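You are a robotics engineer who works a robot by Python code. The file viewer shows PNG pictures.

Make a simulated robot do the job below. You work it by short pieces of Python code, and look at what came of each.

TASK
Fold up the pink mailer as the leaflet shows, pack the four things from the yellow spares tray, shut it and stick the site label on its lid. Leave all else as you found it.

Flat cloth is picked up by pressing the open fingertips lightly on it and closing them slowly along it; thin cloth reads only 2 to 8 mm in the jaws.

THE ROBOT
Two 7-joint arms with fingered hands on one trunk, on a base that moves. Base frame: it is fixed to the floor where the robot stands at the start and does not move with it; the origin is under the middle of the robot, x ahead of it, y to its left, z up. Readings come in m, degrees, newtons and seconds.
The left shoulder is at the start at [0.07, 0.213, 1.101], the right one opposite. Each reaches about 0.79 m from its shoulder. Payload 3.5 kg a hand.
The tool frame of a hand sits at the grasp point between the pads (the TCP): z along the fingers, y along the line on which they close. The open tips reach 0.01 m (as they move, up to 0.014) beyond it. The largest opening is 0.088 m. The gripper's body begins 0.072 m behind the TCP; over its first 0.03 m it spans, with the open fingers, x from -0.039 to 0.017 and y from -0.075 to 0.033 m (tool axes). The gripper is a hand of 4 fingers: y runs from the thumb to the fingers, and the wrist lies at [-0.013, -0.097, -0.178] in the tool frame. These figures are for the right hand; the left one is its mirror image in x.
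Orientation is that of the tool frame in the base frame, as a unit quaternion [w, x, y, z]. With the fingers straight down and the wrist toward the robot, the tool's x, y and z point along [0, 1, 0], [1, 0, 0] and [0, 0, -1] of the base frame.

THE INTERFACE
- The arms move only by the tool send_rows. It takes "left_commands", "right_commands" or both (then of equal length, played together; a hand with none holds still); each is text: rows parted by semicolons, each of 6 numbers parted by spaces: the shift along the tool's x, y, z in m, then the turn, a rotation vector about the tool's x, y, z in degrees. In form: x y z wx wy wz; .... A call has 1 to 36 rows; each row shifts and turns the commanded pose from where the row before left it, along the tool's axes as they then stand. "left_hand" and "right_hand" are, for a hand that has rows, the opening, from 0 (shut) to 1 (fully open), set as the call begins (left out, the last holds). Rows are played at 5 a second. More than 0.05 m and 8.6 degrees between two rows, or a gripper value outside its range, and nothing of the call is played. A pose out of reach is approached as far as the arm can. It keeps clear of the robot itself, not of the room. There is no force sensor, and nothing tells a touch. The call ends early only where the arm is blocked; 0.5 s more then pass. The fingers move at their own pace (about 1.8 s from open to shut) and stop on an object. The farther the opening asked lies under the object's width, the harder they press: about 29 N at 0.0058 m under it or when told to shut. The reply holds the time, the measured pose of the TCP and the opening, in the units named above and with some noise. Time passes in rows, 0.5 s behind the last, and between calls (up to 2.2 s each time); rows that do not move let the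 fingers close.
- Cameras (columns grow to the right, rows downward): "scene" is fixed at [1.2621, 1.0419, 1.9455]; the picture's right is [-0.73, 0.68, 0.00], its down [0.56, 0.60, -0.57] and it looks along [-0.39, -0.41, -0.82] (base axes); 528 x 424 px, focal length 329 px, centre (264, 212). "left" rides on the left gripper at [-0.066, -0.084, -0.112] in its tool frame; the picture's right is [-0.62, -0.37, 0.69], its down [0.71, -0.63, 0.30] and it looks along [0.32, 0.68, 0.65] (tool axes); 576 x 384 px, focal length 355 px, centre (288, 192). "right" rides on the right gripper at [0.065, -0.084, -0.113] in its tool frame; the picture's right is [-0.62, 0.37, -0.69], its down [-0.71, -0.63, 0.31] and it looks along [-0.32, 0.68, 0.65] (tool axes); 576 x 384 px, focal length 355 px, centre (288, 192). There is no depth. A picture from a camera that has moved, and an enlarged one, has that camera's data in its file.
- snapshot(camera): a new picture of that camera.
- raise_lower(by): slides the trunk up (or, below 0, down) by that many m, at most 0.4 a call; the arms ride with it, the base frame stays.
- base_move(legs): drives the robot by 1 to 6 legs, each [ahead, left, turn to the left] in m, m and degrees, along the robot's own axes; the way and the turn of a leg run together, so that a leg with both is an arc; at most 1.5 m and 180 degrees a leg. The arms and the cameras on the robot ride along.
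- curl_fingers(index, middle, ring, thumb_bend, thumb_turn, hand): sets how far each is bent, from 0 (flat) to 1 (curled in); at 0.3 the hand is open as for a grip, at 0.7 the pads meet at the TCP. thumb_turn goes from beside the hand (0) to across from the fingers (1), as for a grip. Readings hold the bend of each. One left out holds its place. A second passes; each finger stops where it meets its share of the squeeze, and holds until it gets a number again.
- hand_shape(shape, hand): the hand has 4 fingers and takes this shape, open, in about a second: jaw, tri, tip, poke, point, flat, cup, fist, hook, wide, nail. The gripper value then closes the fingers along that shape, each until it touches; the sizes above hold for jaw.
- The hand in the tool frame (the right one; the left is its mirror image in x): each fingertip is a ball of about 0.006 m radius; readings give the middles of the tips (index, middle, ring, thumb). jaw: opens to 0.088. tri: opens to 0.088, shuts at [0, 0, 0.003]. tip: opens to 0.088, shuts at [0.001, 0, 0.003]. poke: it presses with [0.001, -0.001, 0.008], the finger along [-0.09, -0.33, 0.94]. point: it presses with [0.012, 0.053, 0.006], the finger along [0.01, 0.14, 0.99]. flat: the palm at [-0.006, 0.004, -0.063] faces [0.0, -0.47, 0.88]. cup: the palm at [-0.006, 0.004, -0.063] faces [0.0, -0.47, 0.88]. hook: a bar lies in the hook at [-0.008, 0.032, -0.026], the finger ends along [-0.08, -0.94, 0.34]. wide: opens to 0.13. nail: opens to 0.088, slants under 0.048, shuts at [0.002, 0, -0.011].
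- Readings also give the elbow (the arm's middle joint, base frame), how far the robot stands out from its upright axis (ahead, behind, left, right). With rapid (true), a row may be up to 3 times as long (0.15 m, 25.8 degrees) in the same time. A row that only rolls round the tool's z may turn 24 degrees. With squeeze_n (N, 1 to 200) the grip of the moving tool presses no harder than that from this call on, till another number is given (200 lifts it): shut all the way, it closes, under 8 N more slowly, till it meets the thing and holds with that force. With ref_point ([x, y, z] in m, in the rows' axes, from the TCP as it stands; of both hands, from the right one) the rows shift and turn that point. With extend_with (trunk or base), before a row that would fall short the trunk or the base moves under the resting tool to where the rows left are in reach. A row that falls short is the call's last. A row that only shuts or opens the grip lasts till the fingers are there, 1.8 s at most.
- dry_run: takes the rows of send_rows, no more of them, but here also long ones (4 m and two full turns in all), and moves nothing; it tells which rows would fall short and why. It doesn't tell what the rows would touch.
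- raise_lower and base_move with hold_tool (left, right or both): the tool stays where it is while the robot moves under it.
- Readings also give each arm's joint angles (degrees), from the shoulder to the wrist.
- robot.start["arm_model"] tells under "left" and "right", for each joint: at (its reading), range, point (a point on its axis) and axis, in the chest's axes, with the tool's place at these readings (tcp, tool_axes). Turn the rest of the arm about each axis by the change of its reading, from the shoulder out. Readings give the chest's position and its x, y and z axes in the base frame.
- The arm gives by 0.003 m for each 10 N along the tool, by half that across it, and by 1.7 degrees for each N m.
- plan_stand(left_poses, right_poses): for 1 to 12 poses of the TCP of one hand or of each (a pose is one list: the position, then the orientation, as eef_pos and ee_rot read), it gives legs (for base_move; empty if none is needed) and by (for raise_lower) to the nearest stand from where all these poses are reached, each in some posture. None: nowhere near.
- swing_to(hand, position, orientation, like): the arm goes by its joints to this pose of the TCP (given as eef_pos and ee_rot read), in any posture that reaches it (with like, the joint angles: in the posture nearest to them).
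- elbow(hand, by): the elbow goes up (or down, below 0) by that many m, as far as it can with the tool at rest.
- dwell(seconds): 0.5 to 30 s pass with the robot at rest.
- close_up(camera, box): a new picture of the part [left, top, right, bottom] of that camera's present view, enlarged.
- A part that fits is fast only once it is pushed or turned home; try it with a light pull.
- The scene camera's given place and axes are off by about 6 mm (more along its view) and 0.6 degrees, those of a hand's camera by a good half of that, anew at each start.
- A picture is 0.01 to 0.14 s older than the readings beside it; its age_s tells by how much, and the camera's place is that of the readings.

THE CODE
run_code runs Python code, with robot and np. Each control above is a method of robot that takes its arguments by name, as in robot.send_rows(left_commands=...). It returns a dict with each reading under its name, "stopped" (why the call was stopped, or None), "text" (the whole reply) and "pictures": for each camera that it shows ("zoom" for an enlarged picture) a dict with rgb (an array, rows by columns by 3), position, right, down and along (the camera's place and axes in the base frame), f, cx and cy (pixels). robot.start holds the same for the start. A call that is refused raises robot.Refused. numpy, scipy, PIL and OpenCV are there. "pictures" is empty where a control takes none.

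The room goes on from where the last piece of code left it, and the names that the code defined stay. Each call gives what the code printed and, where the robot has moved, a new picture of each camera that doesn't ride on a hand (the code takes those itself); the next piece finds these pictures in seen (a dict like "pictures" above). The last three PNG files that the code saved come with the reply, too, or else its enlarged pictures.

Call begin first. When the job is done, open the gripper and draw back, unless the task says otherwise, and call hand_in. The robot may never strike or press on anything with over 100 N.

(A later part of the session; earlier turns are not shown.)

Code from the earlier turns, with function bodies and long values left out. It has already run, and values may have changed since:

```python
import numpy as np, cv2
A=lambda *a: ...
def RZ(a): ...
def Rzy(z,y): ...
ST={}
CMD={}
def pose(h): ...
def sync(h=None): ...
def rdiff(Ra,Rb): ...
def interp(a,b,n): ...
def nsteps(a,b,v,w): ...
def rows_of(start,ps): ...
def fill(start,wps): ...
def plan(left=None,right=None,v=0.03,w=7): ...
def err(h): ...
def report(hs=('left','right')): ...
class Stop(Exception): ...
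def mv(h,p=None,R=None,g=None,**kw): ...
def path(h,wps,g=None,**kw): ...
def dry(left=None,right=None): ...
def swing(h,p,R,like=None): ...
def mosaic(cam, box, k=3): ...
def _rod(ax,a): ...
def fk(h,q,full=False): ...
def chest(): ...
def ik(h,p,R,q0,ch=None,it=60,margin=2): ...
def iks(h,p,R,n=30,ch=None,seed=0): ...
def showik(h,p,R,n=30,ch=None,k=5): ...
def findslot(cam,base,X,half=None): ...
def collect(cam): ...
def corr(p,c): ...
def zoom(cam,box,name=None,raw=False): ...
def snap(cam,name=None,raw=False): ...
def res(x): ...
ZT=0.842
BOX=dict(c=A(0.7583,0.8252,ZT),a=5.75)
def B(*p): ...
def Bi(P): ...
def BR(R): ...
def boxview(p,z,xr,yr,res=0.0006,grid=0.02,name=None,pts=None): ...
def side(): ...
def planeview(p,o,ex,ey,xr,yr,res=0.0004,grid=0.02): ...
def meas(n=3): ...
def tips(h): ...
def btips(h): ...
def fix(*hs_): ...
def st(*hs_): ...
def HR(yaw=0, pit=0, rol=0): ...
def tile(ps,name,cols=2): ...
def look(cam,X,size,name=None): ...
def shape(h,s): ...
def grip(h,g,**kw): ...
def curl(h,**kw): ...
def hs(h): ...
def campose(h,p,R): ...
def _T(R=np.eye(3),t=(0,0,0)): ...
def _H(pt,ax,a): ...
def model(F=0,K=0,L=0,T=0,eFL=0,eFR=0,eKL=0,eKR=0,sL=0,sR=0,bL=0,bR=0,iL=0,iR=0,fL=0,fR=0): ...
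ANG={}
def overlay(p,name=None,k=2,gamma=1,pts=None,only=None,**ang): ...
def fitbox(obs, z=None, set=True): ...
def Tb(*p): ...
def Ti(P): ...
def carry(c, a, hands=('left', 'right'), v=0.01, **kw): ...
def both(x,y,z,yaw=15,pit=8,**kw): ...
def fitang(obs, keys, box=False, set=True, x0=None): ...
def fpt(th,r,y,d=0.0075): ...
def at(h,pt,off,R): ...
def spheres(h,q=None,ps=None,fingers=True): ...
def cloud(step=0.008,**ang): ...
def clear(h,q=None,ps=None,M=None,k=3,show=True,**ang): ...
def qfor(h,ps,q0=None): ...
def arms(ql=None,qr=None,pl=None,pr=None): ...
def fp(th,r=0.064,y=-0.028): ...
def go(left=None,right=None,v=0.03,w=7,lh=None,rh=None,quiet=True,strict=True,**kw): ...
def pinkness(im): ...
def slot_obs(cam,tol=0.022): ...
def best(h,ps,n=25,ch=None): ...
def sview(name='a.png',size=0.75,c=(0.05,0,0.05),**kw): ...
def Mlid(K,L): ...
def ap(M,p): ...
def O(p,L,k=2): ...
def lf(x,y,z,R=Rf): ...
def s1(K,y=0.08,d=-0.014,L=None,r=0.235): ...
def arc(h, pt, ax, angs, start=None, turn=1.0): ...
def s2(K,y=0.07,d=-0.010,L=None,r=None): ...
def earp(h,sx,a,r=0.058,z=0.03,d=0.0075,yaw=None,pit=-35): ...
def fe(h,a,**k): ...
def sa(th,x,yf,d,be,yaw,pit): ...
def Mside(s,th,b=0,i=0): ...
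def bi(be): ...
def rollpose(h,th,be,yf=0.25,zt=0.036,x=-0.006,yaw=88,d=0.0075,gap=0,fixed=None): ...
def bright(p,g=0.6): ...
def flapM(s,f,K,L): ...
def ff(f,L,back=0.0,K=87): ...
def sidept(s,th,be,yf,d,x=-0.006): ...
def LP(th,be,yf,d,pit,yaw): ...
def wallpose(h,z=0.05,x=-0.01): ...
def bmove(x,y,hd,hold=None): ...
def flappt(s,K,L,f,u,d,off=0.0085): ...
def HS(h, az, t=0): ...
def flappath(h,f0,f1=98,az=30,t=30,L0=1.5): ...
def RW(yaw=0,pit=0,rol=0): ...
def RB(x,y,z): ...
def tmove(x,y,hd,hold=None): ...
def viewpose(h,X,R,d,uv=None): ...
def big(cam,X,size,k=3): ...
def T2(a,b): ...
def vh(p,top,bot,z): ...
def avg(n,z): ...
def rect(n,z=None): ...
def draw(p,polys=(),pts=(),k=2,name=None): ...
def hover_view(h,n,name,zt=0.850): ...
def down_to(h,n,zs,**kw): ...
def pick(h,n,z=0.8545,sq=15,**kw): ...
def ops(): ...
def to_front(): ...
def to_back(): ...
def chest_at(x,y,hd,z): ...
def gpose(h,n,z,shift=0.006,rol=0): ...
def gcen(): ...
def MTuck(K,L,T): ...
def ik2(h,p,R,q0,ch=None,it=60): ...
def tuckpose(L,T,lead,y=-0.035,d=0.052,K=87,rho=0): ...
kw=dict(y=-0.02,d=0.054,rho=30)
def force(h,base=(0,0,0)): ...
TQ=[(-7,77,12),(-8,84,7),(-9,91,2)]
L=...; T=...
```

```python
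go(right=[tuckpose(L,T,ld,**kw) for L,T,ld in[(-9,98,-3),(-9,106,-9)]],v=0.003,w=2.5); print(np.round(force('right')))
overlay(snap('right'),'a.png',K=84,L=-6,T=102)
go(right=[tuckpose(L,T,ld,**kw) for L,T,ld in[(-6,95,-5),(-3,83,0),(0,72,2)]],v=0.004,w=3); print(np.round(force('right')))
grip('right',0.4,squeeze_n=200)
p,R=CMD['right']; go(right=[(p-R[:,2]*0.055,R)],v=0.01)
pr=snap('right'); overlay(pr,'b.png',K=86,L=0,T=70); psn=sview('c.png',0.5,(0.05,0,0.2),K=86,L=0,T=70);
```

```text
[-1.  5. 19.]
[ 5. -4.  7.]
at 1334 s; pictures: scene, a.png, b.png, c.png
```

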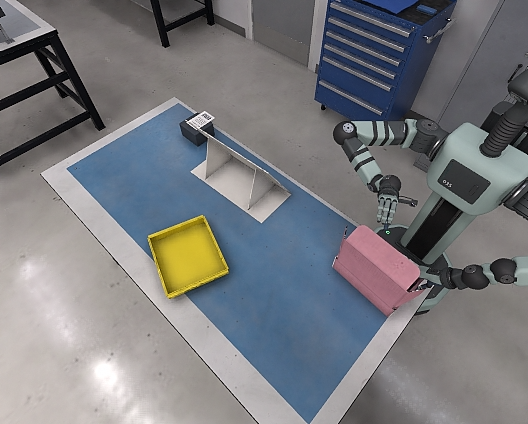

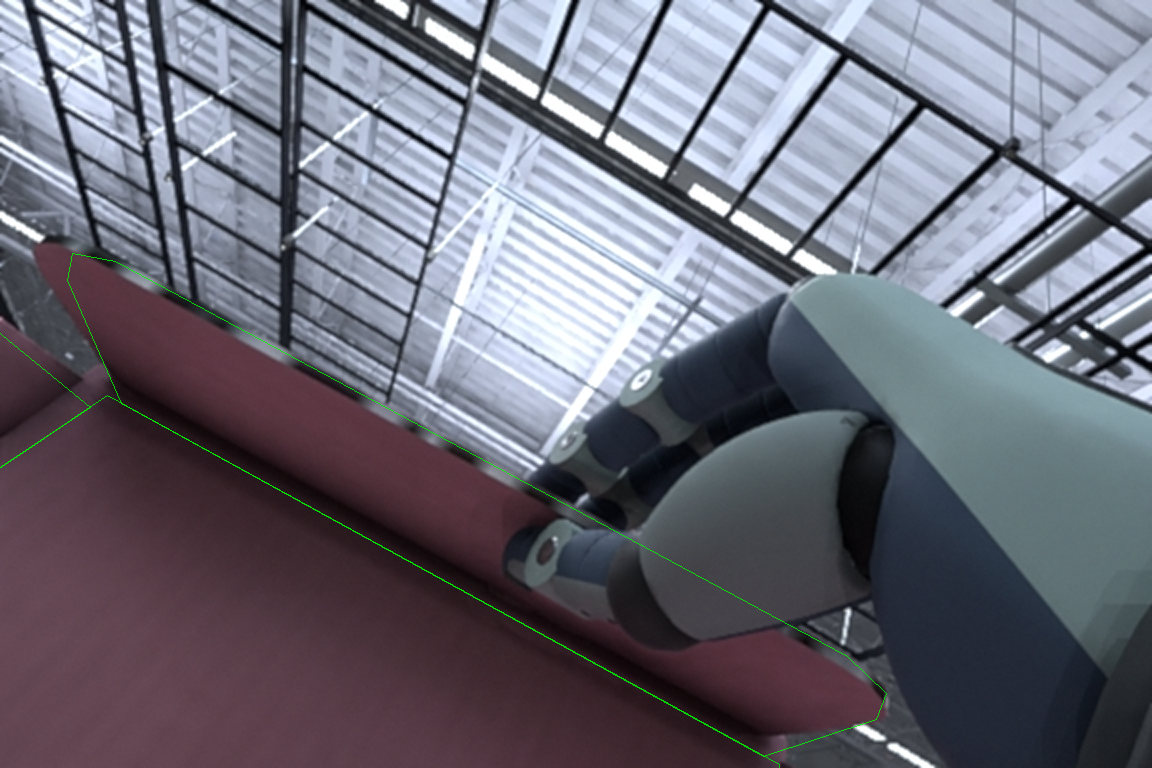

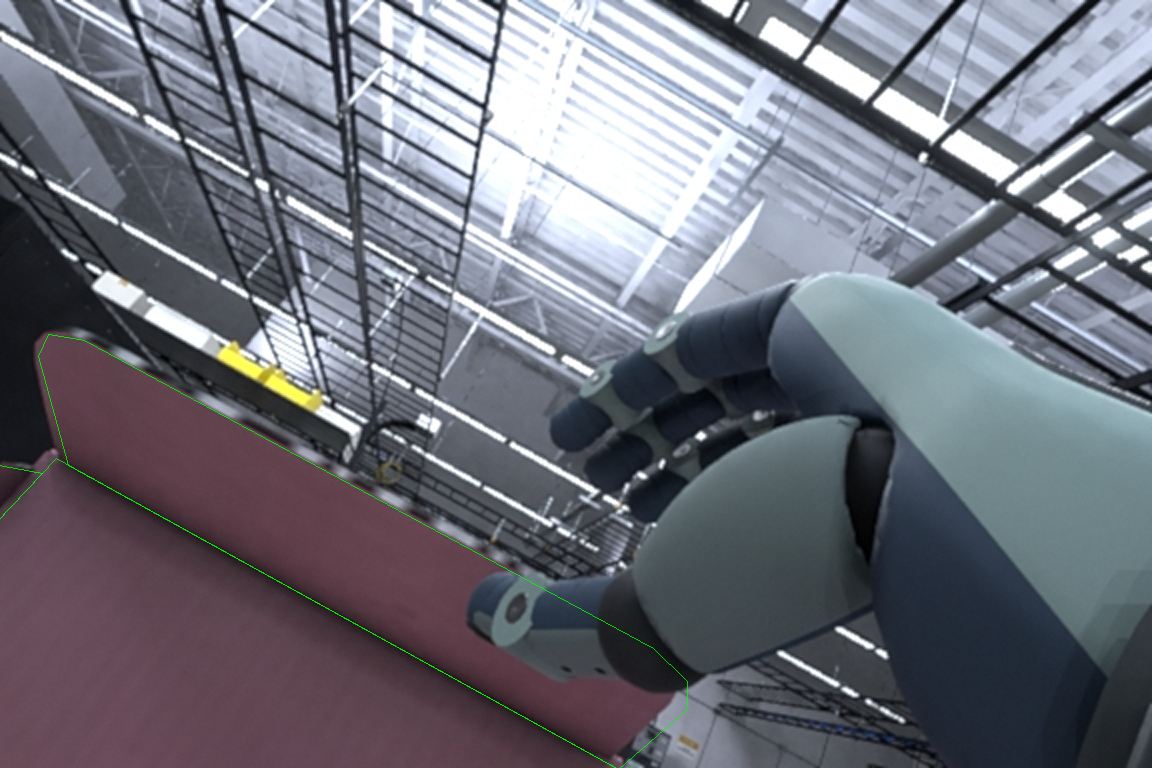

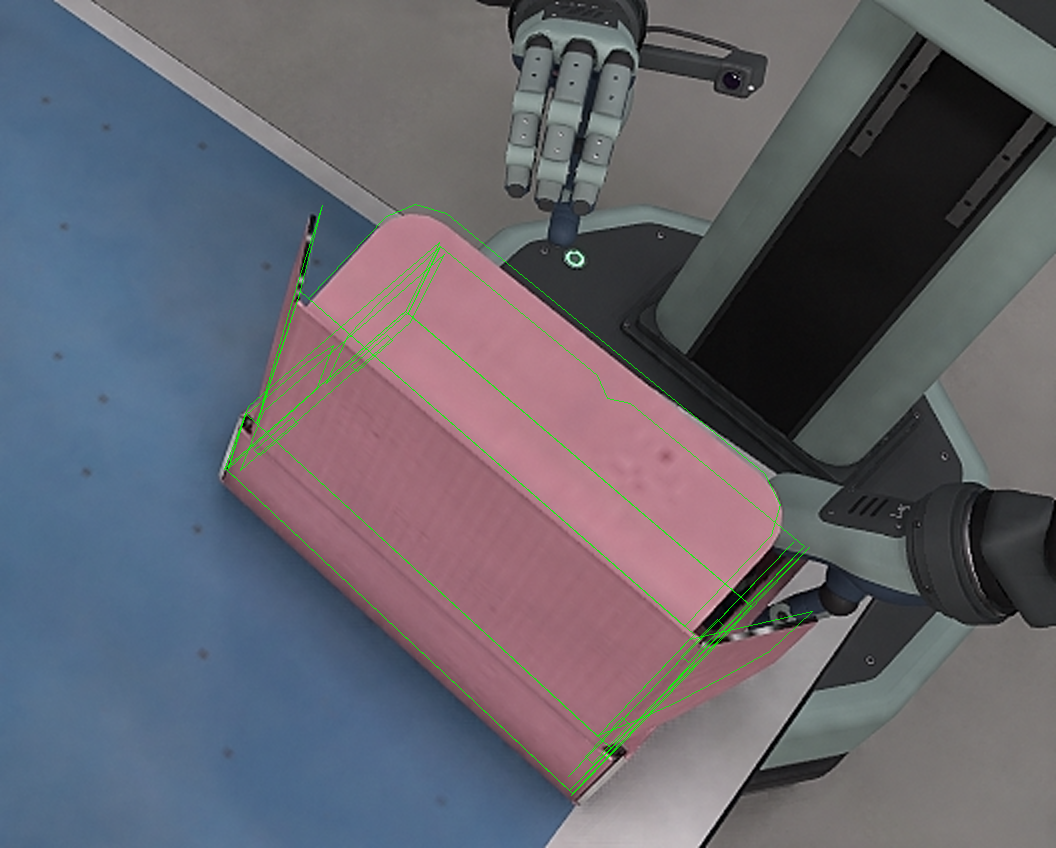

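```python
ANG.update(K=84,L=1,T=70)
grip('left',0.3); go(left=[(B(-0.05,0.1195,0.105),HR(-90,0,20)),(B(-0.07,0.14,0.13),HR(-80,0,10)),(B(-0.04,0.17,0.12),HR(-65,-10))],v=0.012,w=5)
go(right=[(B(-0.05,-0.13,0.25),HR(30,-45)),(B(-0.06,-0.17,0.17),HR(50,-20)),(B(-0.04,-0.17,0.12),HR(65,-10))],v=0.02,w=6); meas(2); st()
pl=snap('left'); overlay(pl,'a.png'); pr=snap('right'); overlay(pr,'b.png'); psn=sview('c.png',0.5,(0.05,0,0.15));
```

```text
left B [-40.3 169.9 119.4] err [-0.3 -0.1 -0.6] rot [0.3 0.  0.3] op 0.0277 tips [[-36.5, 149.9, 118.7], [-22.9, 155.5, 120.5], [-10.7, 162.8, 122.7], [-48.5, 187.7, 113.8]] J [136, 56, 46, 110, 28, -27, -86]
right B [ -41.  -167.6  119.5] err [-1.   2.4 -0.5] rot [ 0.2  0.1 -0.2] op 0.0343 tips [[-34.7, -143.9, 120.2], [-21.9, -150.4, 120.2], [-10.4, -156.4, 122.8], [-51.2, -188.5, 111.7]] J [128, 58, 57, 108, 34, -27, -89]
at 1343 s; pictures: scene, a.png, b.png, c.png
```

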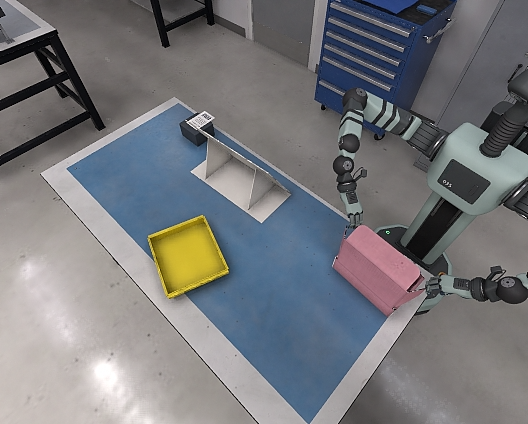

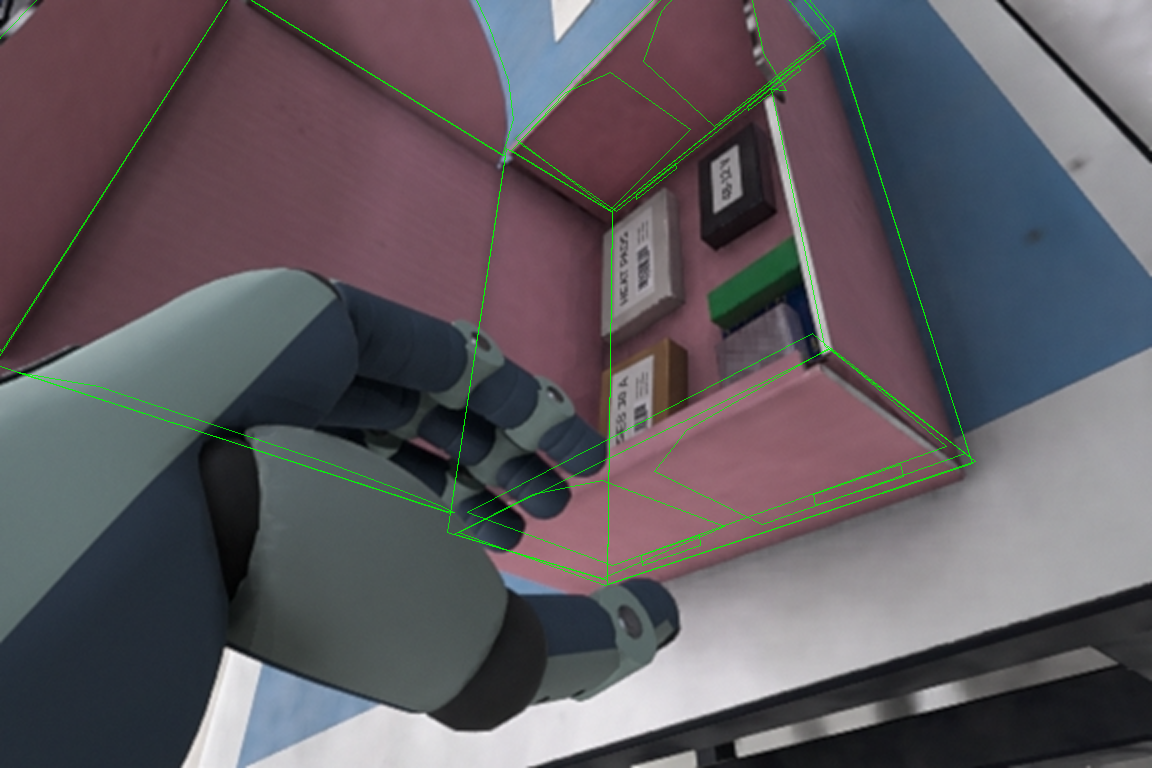

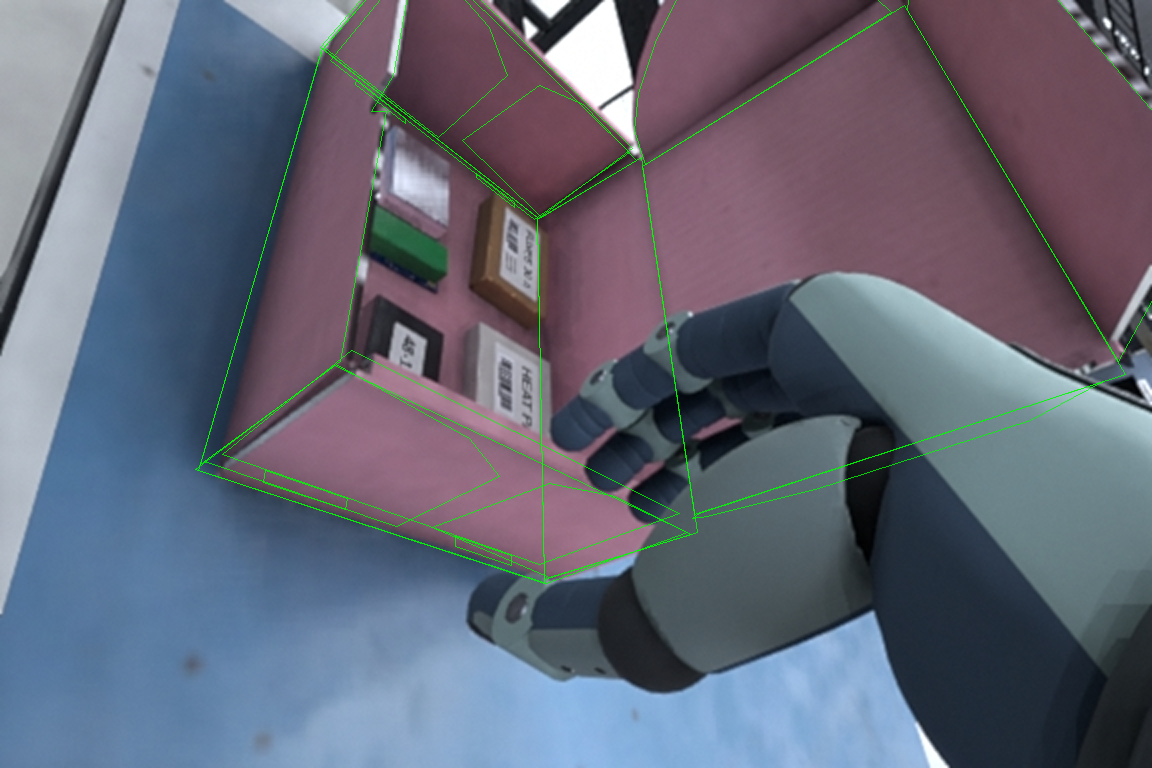

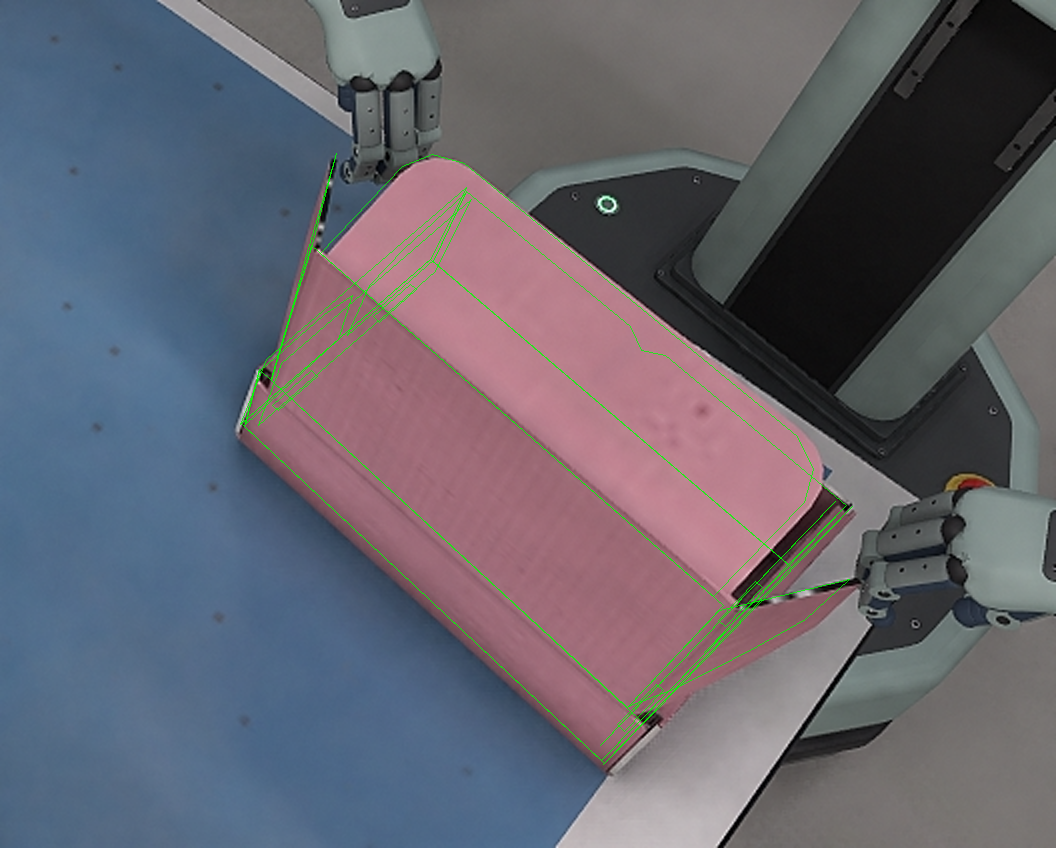

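```python
tile([look('left',B(0.0,-0.115,0.005),0.17),look('right',B(0.0,0.115,0.005),0.17),look('left',B(0.08,-0.115,0.075),0.07),look('right',B(0.08,0.115,0.075),0.07)],'a.png')
ZS=[look('scene',B(0.083,-0.118,0.06),0.16),look('scene',B(0.083,0.118,0.06),0.16),look('scene',B(-0.079,0.118,0.07),0.16),look('scene',B(0.09,0.11,0.23),0.16)]
tile([overlay(z,k=1) for z in ZS],'b.png')
```

```text
at 1343 s; pictures: a.png, b.png
```

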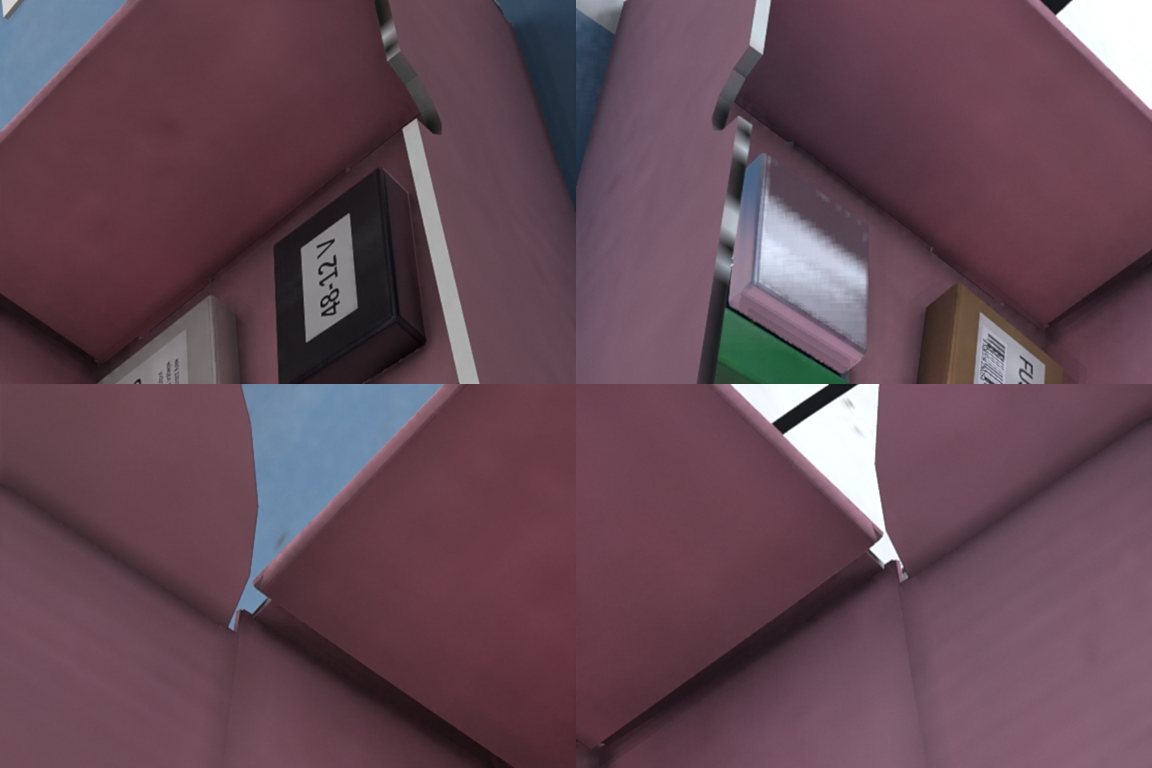

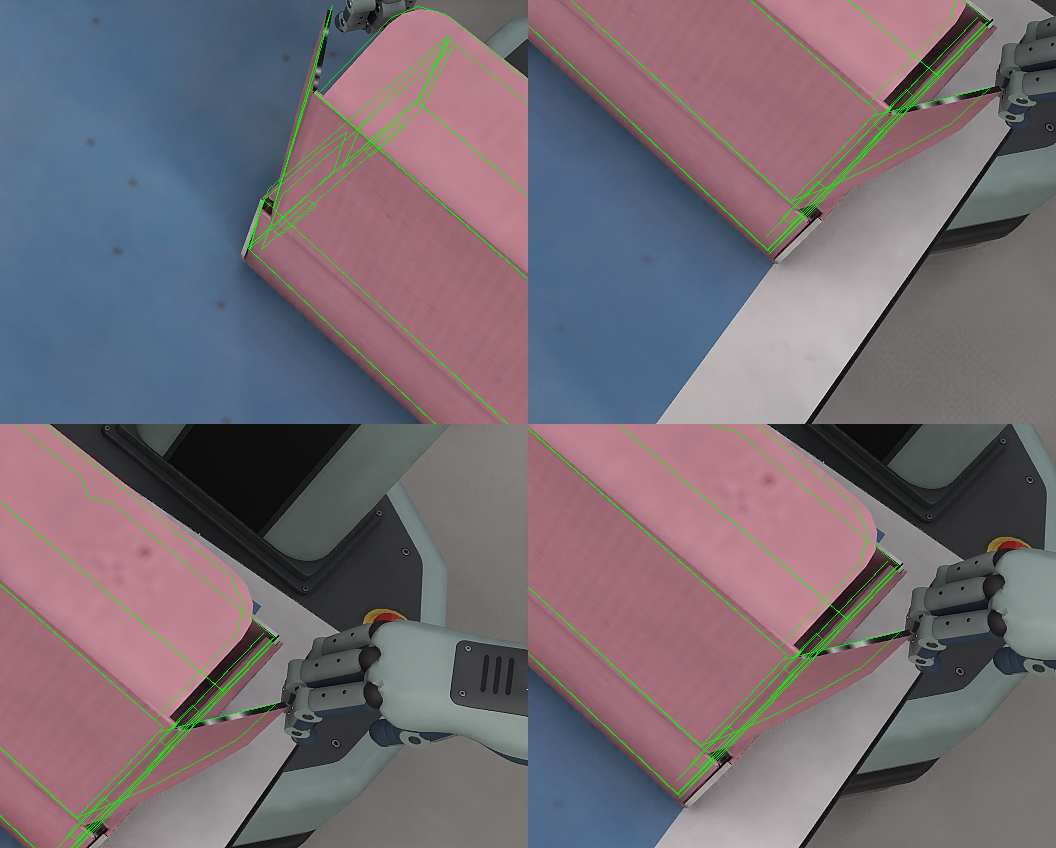

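```python
fitbox([(ZS[0],(245,258),(0.081,-0.1245,-0.002)),(ZS[1],(778-528,263),(0.081,0.1245,-0.002)),(ZS[2],(276,636-424),(-0.0805,0.12,0.078))],set=False)
fitbox([(pl,A(962,476)/2,(-0.0785,0.1245,-0.002)),(pl,A(828,349)/2,(-0.079,0.12,0.078)),(pr,A(224,470)/2,(-0.0785,-0.1245,-0.002)),(pr,A(343,367)/2,(-0.079,-0.12,0.078))],set=False)
print(BOX)
def lidpt(K,L,u,y,n): return ap(Mlid(K,L),(0.158+u,y,n))
def HSL(h,K,L,az,t):
    s=1 if h=='left' else -1; M=Mlid(K,L)[:3,:3]; U,Y,N=M[:,0],M[:,1],M[:,2]; a=np.radians(az); t=np.radians(t)
    z=np.cos(t)*(np.sin(a)*N-s*np.cos(a)*Y)-np.sin(t)*U; y=-np.cos(a)*N-s*np.sin(a)*Y
    return BR(Rzy(z,y))
def shutpose(h,K,L,yt,g=0.56,u=0.105,nt=0.047,az=24,t=15):
    s=1 if h=='left' else -1; R=HSL(h,K,L,az,t)
    return at(h,lidpt(K,L,u,s*yt,nt),(0,-(0.006+g*0.044),0.003),R)
for dx in(0,0.04):
  ch=(chest()[0]+A(dx,0,0),chest()[1])
  for h in('left','right'):
    q=ST[h+'_joint angles']
    for K,L,yt,f in((85,0,0.165,63),(85,0,0.1155,96),(87,25,0.1155,96),(88,50,0.1155,96),(88,72,0.145,90)):
        ps=shutpose(h,K,L,yt); q,e,mg=ik2(h,*ps,q,ch); print(dx,L,int(mg),round(e,4),np.round(q),end=' ')
        if dx==0: clear(h,q,ps,K=K,L=L,fL=f,fR=f)
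        else: print()
```

```text
box [ 0.6504  0.9486 -0.8803] res mm [-1.8 -0.6 -0.1  0.8  1.7 -0.5]
box [ 0.653   0.9488 -1.2655] res mm [ 2.9  2.  -1.9  1.6 -4.1  4.   3.8 -0.7]
{'c': array([0.649, 0.946, 0.842]), 'a': -2.0}
0 0 52 0.0 [ 95.  44.  80.  59.  11. -62. -15.] left [('thenar', 'fL', 69), ('palm', 'fL', 82), ('palm', 'L', 83)]
0 0 60 0.0 [ 96.  42.  78.  64.   7. -55. -10.] left [('palm', 'L', 38), ('palm', 'fL', 38), ('thenar', 'fL', 43)]
0 25 57 0.0 [ 95.  54.  75.  87.  -6. -40. -31.] left [('palm', 'L', 38), ('palm', 'fL', 38), ('thenar', 'fL', 43)]
0 50 47 0.0 [ 88.  60.  72.  97. -20. -35. -58.] left [('palm', 'L', 38), ('palm', 'fL', 38), ('thenar', 'fL', 43)]
0 72 49 0.0 [ 77.  62.  75.  94. -31. -43. -79.] left [('thenar', 'sL', 64), ('palm', 'L', 64), ('palm', 'fL', 64)]
0 0 52 0.0 [ 94.  43.  82.  57.  16. -62. -18.] right [('J6', 'LEAFLET', 50), ('thenar', 'fR', 69), ('fore', 'LEAFLET', 81)]
0 0 59 0.0 [ 95.  40.  81.  63.  10. -55. -12.] right [('palm', 'L', 38), ('palm', 'fR', 38), ('thenar', 'fR', 43)]
0 25 58 0.0 [ 93.  53.  77.  86.  -4. -40. -32.] right [('palm', 'L', 38), ('palm', 'fR', 38), ('thenar', 'fR', 43)]
0 50 47 0.0 [ 87.  59.  74.  96. -18. -35. -58.] right [('palm', 'L', 38), ('palm', 'fR', 38), ('thenar', 'fR', 43)]
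0 72 50 0.0 [ 76.  61.  76.  94. -30. -44. -79.] right [('fore', 'table', 49), ('J5', 'table', 50), ('J6', 'table', 55)]
0.04 0 59 0.0 [ 97.  53.  78.  75.  10. -55. -13.] 
0.04 0 64 0.0 [ 98.  50.  77.  79.   6. -48.  -9.] 
0.04 25 45 0.0 [ 97.  61.  73.  98.  -5. -35. -33.] 
0.04 50 36 0.0 [ 90.  66.  69. 107. -19. -31. -61.] 
0.04 72 39 0.0 [ 79.  68.  70. 104. -31. -40. -83.] 
0.04 0 59 0.0 [ 95.  52.  82.  73.  15. -56. -16.] 
0.04 0 65 0.0 [ 96.  49.  80.  78.  10. -48. -11.] 
0.04 25 46 0.0 [ 95.  60.  76.  98.  -4. -36. -34.] 
0.04 50 37 0.0 [ 89.  65.  72. 107. -17. -32. -61.] 
0.04 72 40 0.0 [ 79.  68.  71. 104. -30. -41. -83.]
at 1343 s; pictures: none, as the robot has not moved
```

```python
BOX['c']=A(0.6515,0.9487,ZT); BOX['a']=-1.1; ANG.update(K=85.5,L=0,fL=64,fR=61)
def appr(h):
    s=1 if h=='left' else -1; a=shutpose(h,85.5,0,0.185,az=12,t=20)
    return [(B(-0.04,s*0.2,0.16),HS(h,0,50)),(a[0]+RZ(BOX['a'])@A(-0.07,0,0),a[1]),a,shutpose(h,85.5,0,0.163,az=20,t=17),shutpose(h,85.5,0,0.155)]
for h in('left','right'):
    q=ST[h+'_joint angles']
    for ps in appr(h): q=qfor(h,ps,q); clear(h,q,ps)
dry(left=appr('left'),right=appr('right'))
go(left=appr('left'),right=appr('right'),lh=0.58,rh=0.58,v=0.012,w=5); fix('left','right'); meas(2); st()
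pl=snap('left'); overlay(pl,'a.png'); pr=snap('right'); overlay(pr,'b.png'); psn=sview('c.png',0.55,(0.05,0,0.15));
```

```text
left [('palm', 'fL', 98), ('thenar', 'fL', 124), ('palm', 'T', 140)]
left [('palm', 'fL', 82), ('thenar', 'fL', 92), ('palm', 'L', 122)]
left [('thenar', 'fL', 86), ('palm', 'fL', 106), ('palm', 'L', 113)]
left [('thenar', 'fL', 67), ('palm', 'fL', 83), ('palm', 'L', 84)]
left [('thenar', 'fL', 61), ('palm', 'fL', 73), ('palm', 'L', 74)]
right [('palm', 'fR', 96), ('thenar', 'fR', 123), ('palm', 'T', 140)]
right [('palm', 'fR', 79), ('thenar', 'fR', 89), ('J6', 'LEAFLET', 108)]
right [('J6', 'LEAFLET', 59), ('thenar', 'fR', 83), ('J7', 'LEAFLET', 90)]
right [('J6', 'LEAFLET', 59), ('thenar', 'fR', 64), ('palm', 'fR', 82)]
right [('thenar', 'fR', 58), ('J6', 'LEAFLET', 62), ('palm', 'fR', 72)]
every row is in reach
left fingertips at the last pose, as now bent (base frame): [[0.746, 1.08, 1.032], [0.747, 1.083, 1.017], [0.749, 1.089, 1.005], [0.711, 1.099, 1.03]]
right fingertips at the last pose, as now bent (base frame): [[0.745, 0.815, 1.031], [0.745, 0.811, 1.018], [0.747, 0.806, 1.004], [0.701, 0.795, 1.03]]
left B [ 76.7 144.6 186.2] err [ 0.5 -0.5  0.1] rot [-0.1 -0.2 -0.3] op 0.0483 tips [[103.7, 128.1, 188.5], [103.5, 130.7, 174.7], [106.8, 137.5, 161.3], [47.0, 156.2, 188.4]] J [99, 45, 68, 64, -7, -58, -2]
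right B [  75.  -144.7  187. ] err [-1.2  0.5  1. ] rot [-0.1 -0.1  0.3] op 0.0496 tips [[101.8, -127.4, 189.0], [102.7, -131.5, 176.3], [104.1, -136.4, 162.3], [45.4, -155.6, 188.4]] J [97, 42, 73, 58, 0, -62, -7]
at 1354 s; pictures: scene, a.png, b.png, c.png
```

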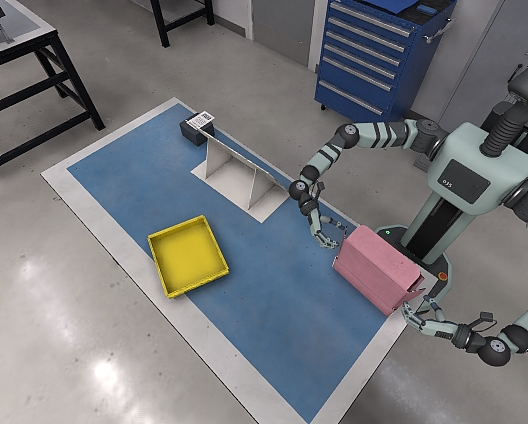

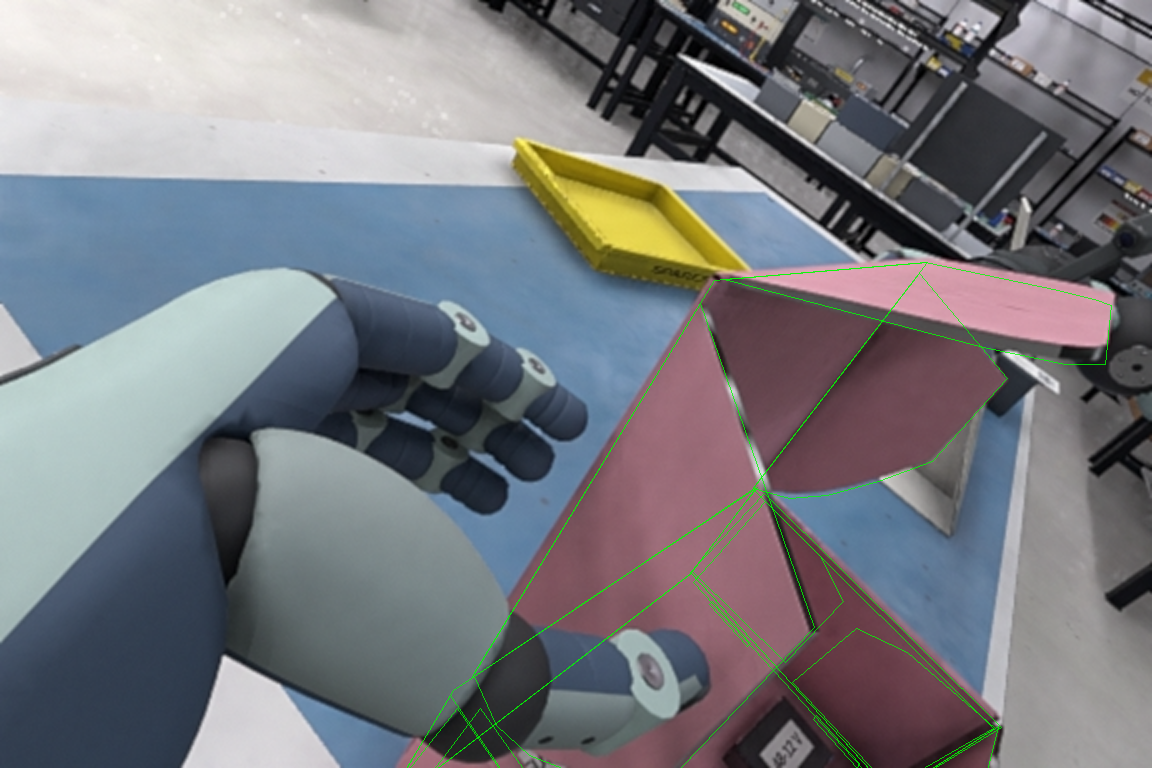

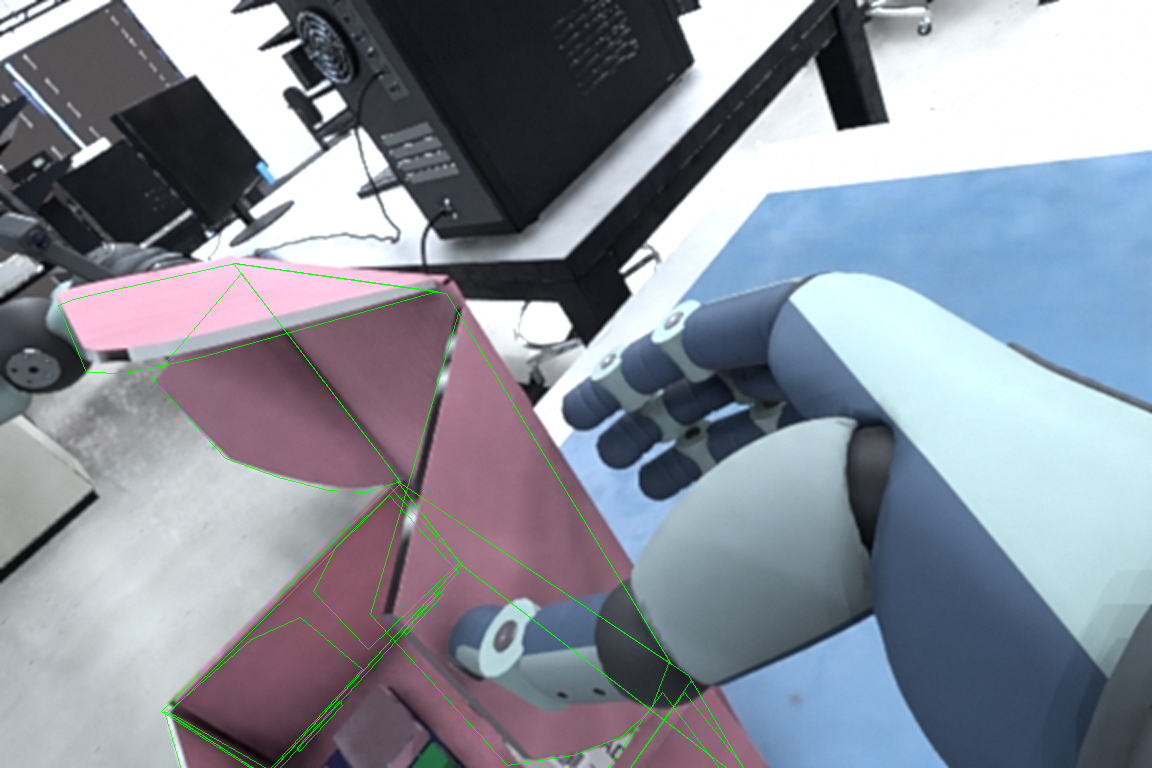

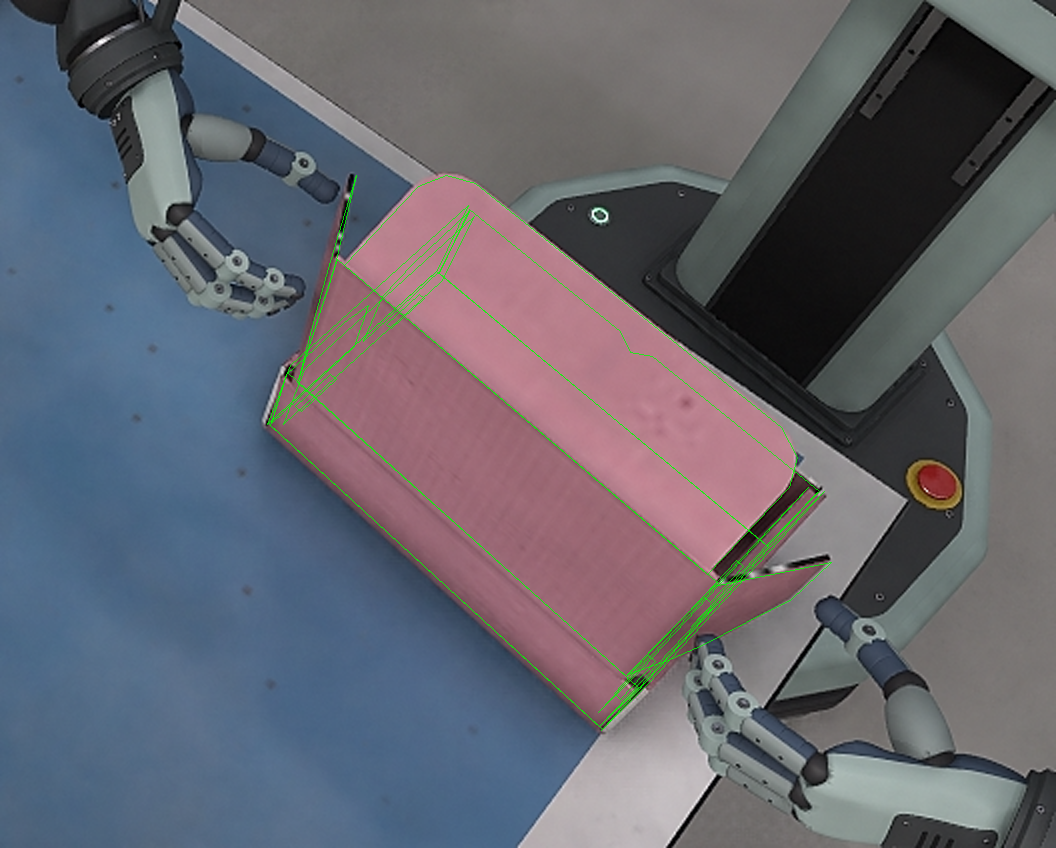

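```python
def both(K,L,yt,**k): return dict(left=[shutpose('left',K,L,yt,g=0.58,**k)],right=[shutpose('right',K,L,yt,g=0.58,**k)])
go(**both(85.5,0,0.14,nt=0.046),v=0.004); go(**both(85.5,0,0.1135,nt=0.047),v=0.003); meas(2); st()
a=dict(fL=97,fR=97)
pl=snap('left'); overlay(pl,'a.png',**a); pr=snap('right'); overlay(pr,'b.png',**a); psn=sview('c.png',0.5,(0.05,0,0.15),**a);
```

```text
left B [ 76.4 104.9 185.8] err [-0.7  1.6 -0.2] rot [-0.  -0.3 -0.3] op 0.0502 tips [[103.4, 88.4, 188.1], [103.2, 91.0, 174.3], [106.5, 97.7, 160.9], [45.4, 115.0, 187.0]] J [100, 42, 68, 66, -7, -53, -1]
right B [  75.4 -103.7  185.3] err [-1.7 -0.4 -0.8] rot [-0.2 -0.2  0.3] op 0.0509 tips [[102.7, -86.3, 187.7], [103.1, -90.6, 174.5], [104.5, -95.5, 160.6], [45.4, -114.1, 186.4]] J [97, 39, 73, 62, 0, -56, -6]
at 1358 s; pictures: scene, a.png, b.png, c.png
```

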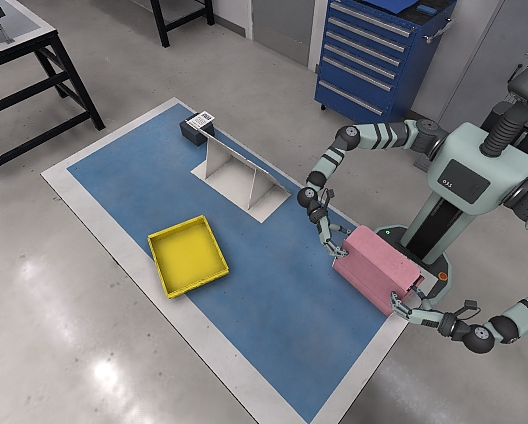

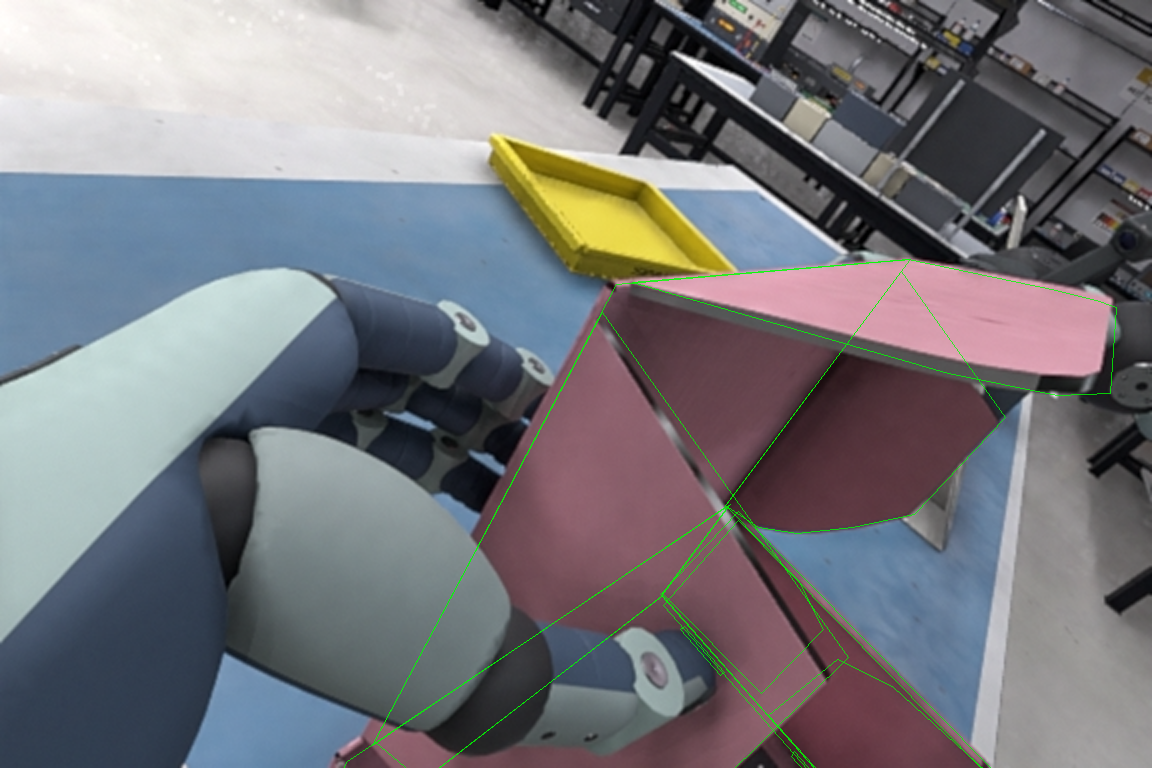

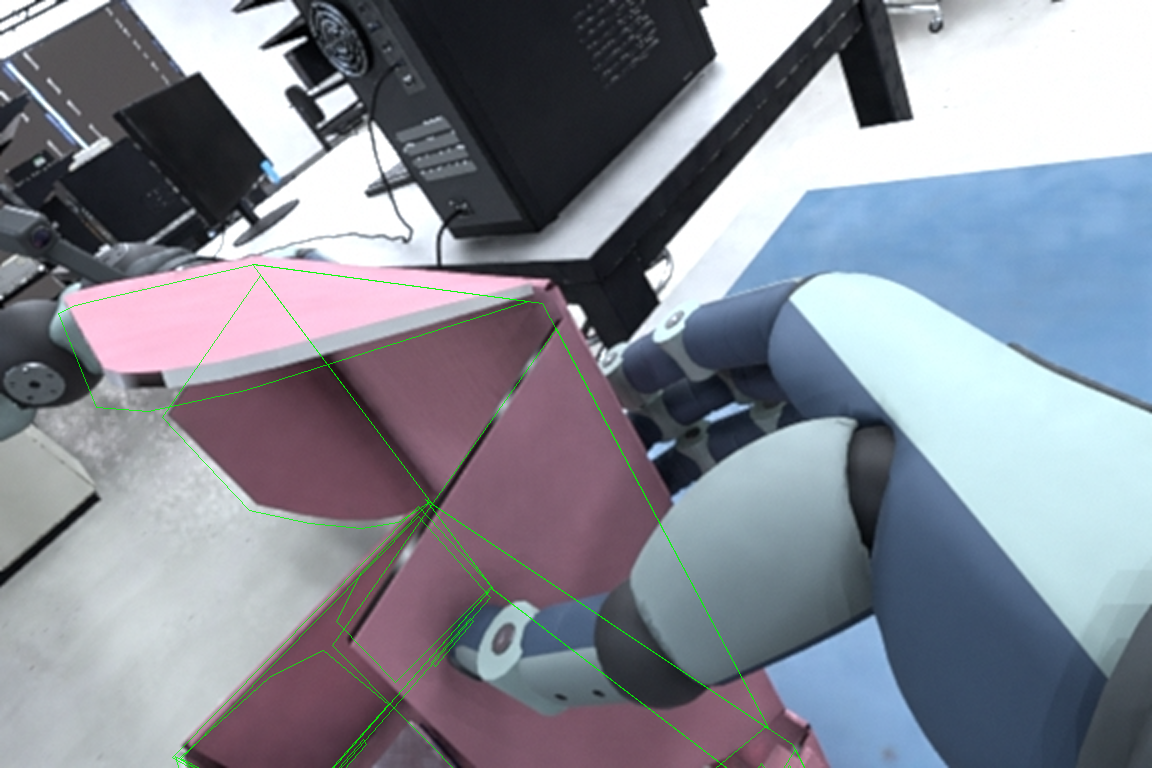

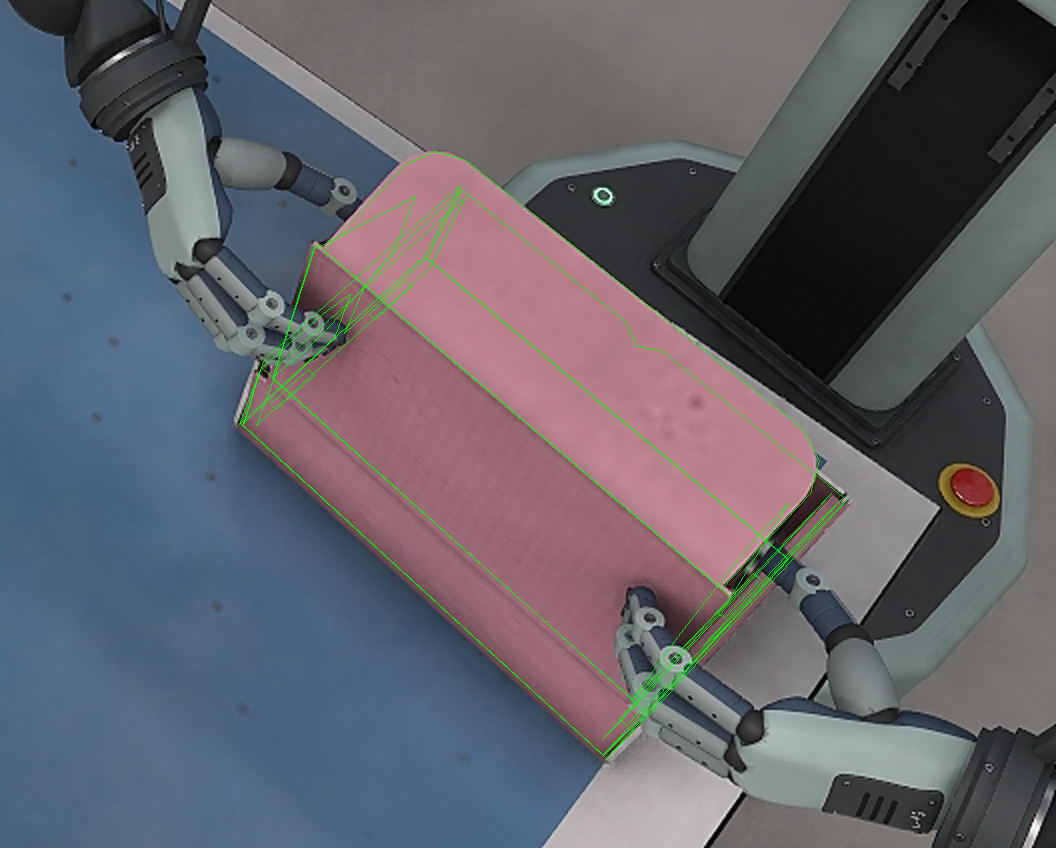

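```python
def swinglid(steps,yt=0.113,**k):
    go(left=[shutpose('left',K,L,yt,g=0.58,**k) for K,L in steps],right=[shutpose('right',K,L,yt,g=0.58,**k) for K,L in steps],v=0.004,w=2.5)
swinglid([(85.5,5),(86,10),(86,15),(86.5,20),(87,24),(87,28)],nt=0.048); meas(2); st()
a=dict(fL=96,fR=96,K=87,L=28)
pl=snap('left'); overlay(pl,'a.png',**a); pr=snap('right'); overlay(pr,'b.png',**a); psn=sview('c.png',0.5,(0.03,0,0.12),**a);
```

```text
left B [ 21.9 103.6 168.1] err [-0.7  0.8  0.3] rot [-0.3 -0.1 -0.1] op 0.0509 tips [[45.0, 86.3, 183.1], [50.9, 89.9, 171.4], [60.3, 96.5, 161.3], [-5.2, 115.1, 154.1]] J [103, 54, 60, 90, -19, -37, -27]
right B [  21.7 -102.6  167.2] err [-0.8  0.2 -0.6] rot [-0.3  0.1  0.1] op 0.0502 tips [[43.6, -85.1, 182.3], [51.2, -89.5, 171.4], [59.2, -94.4, 159.9], [-6.1, -114.1, 153.7]] J [99, 52, 68, 87, -13, -40, -30]
at 1363 s; pictures: scene, a.png, b.png, c.png
```

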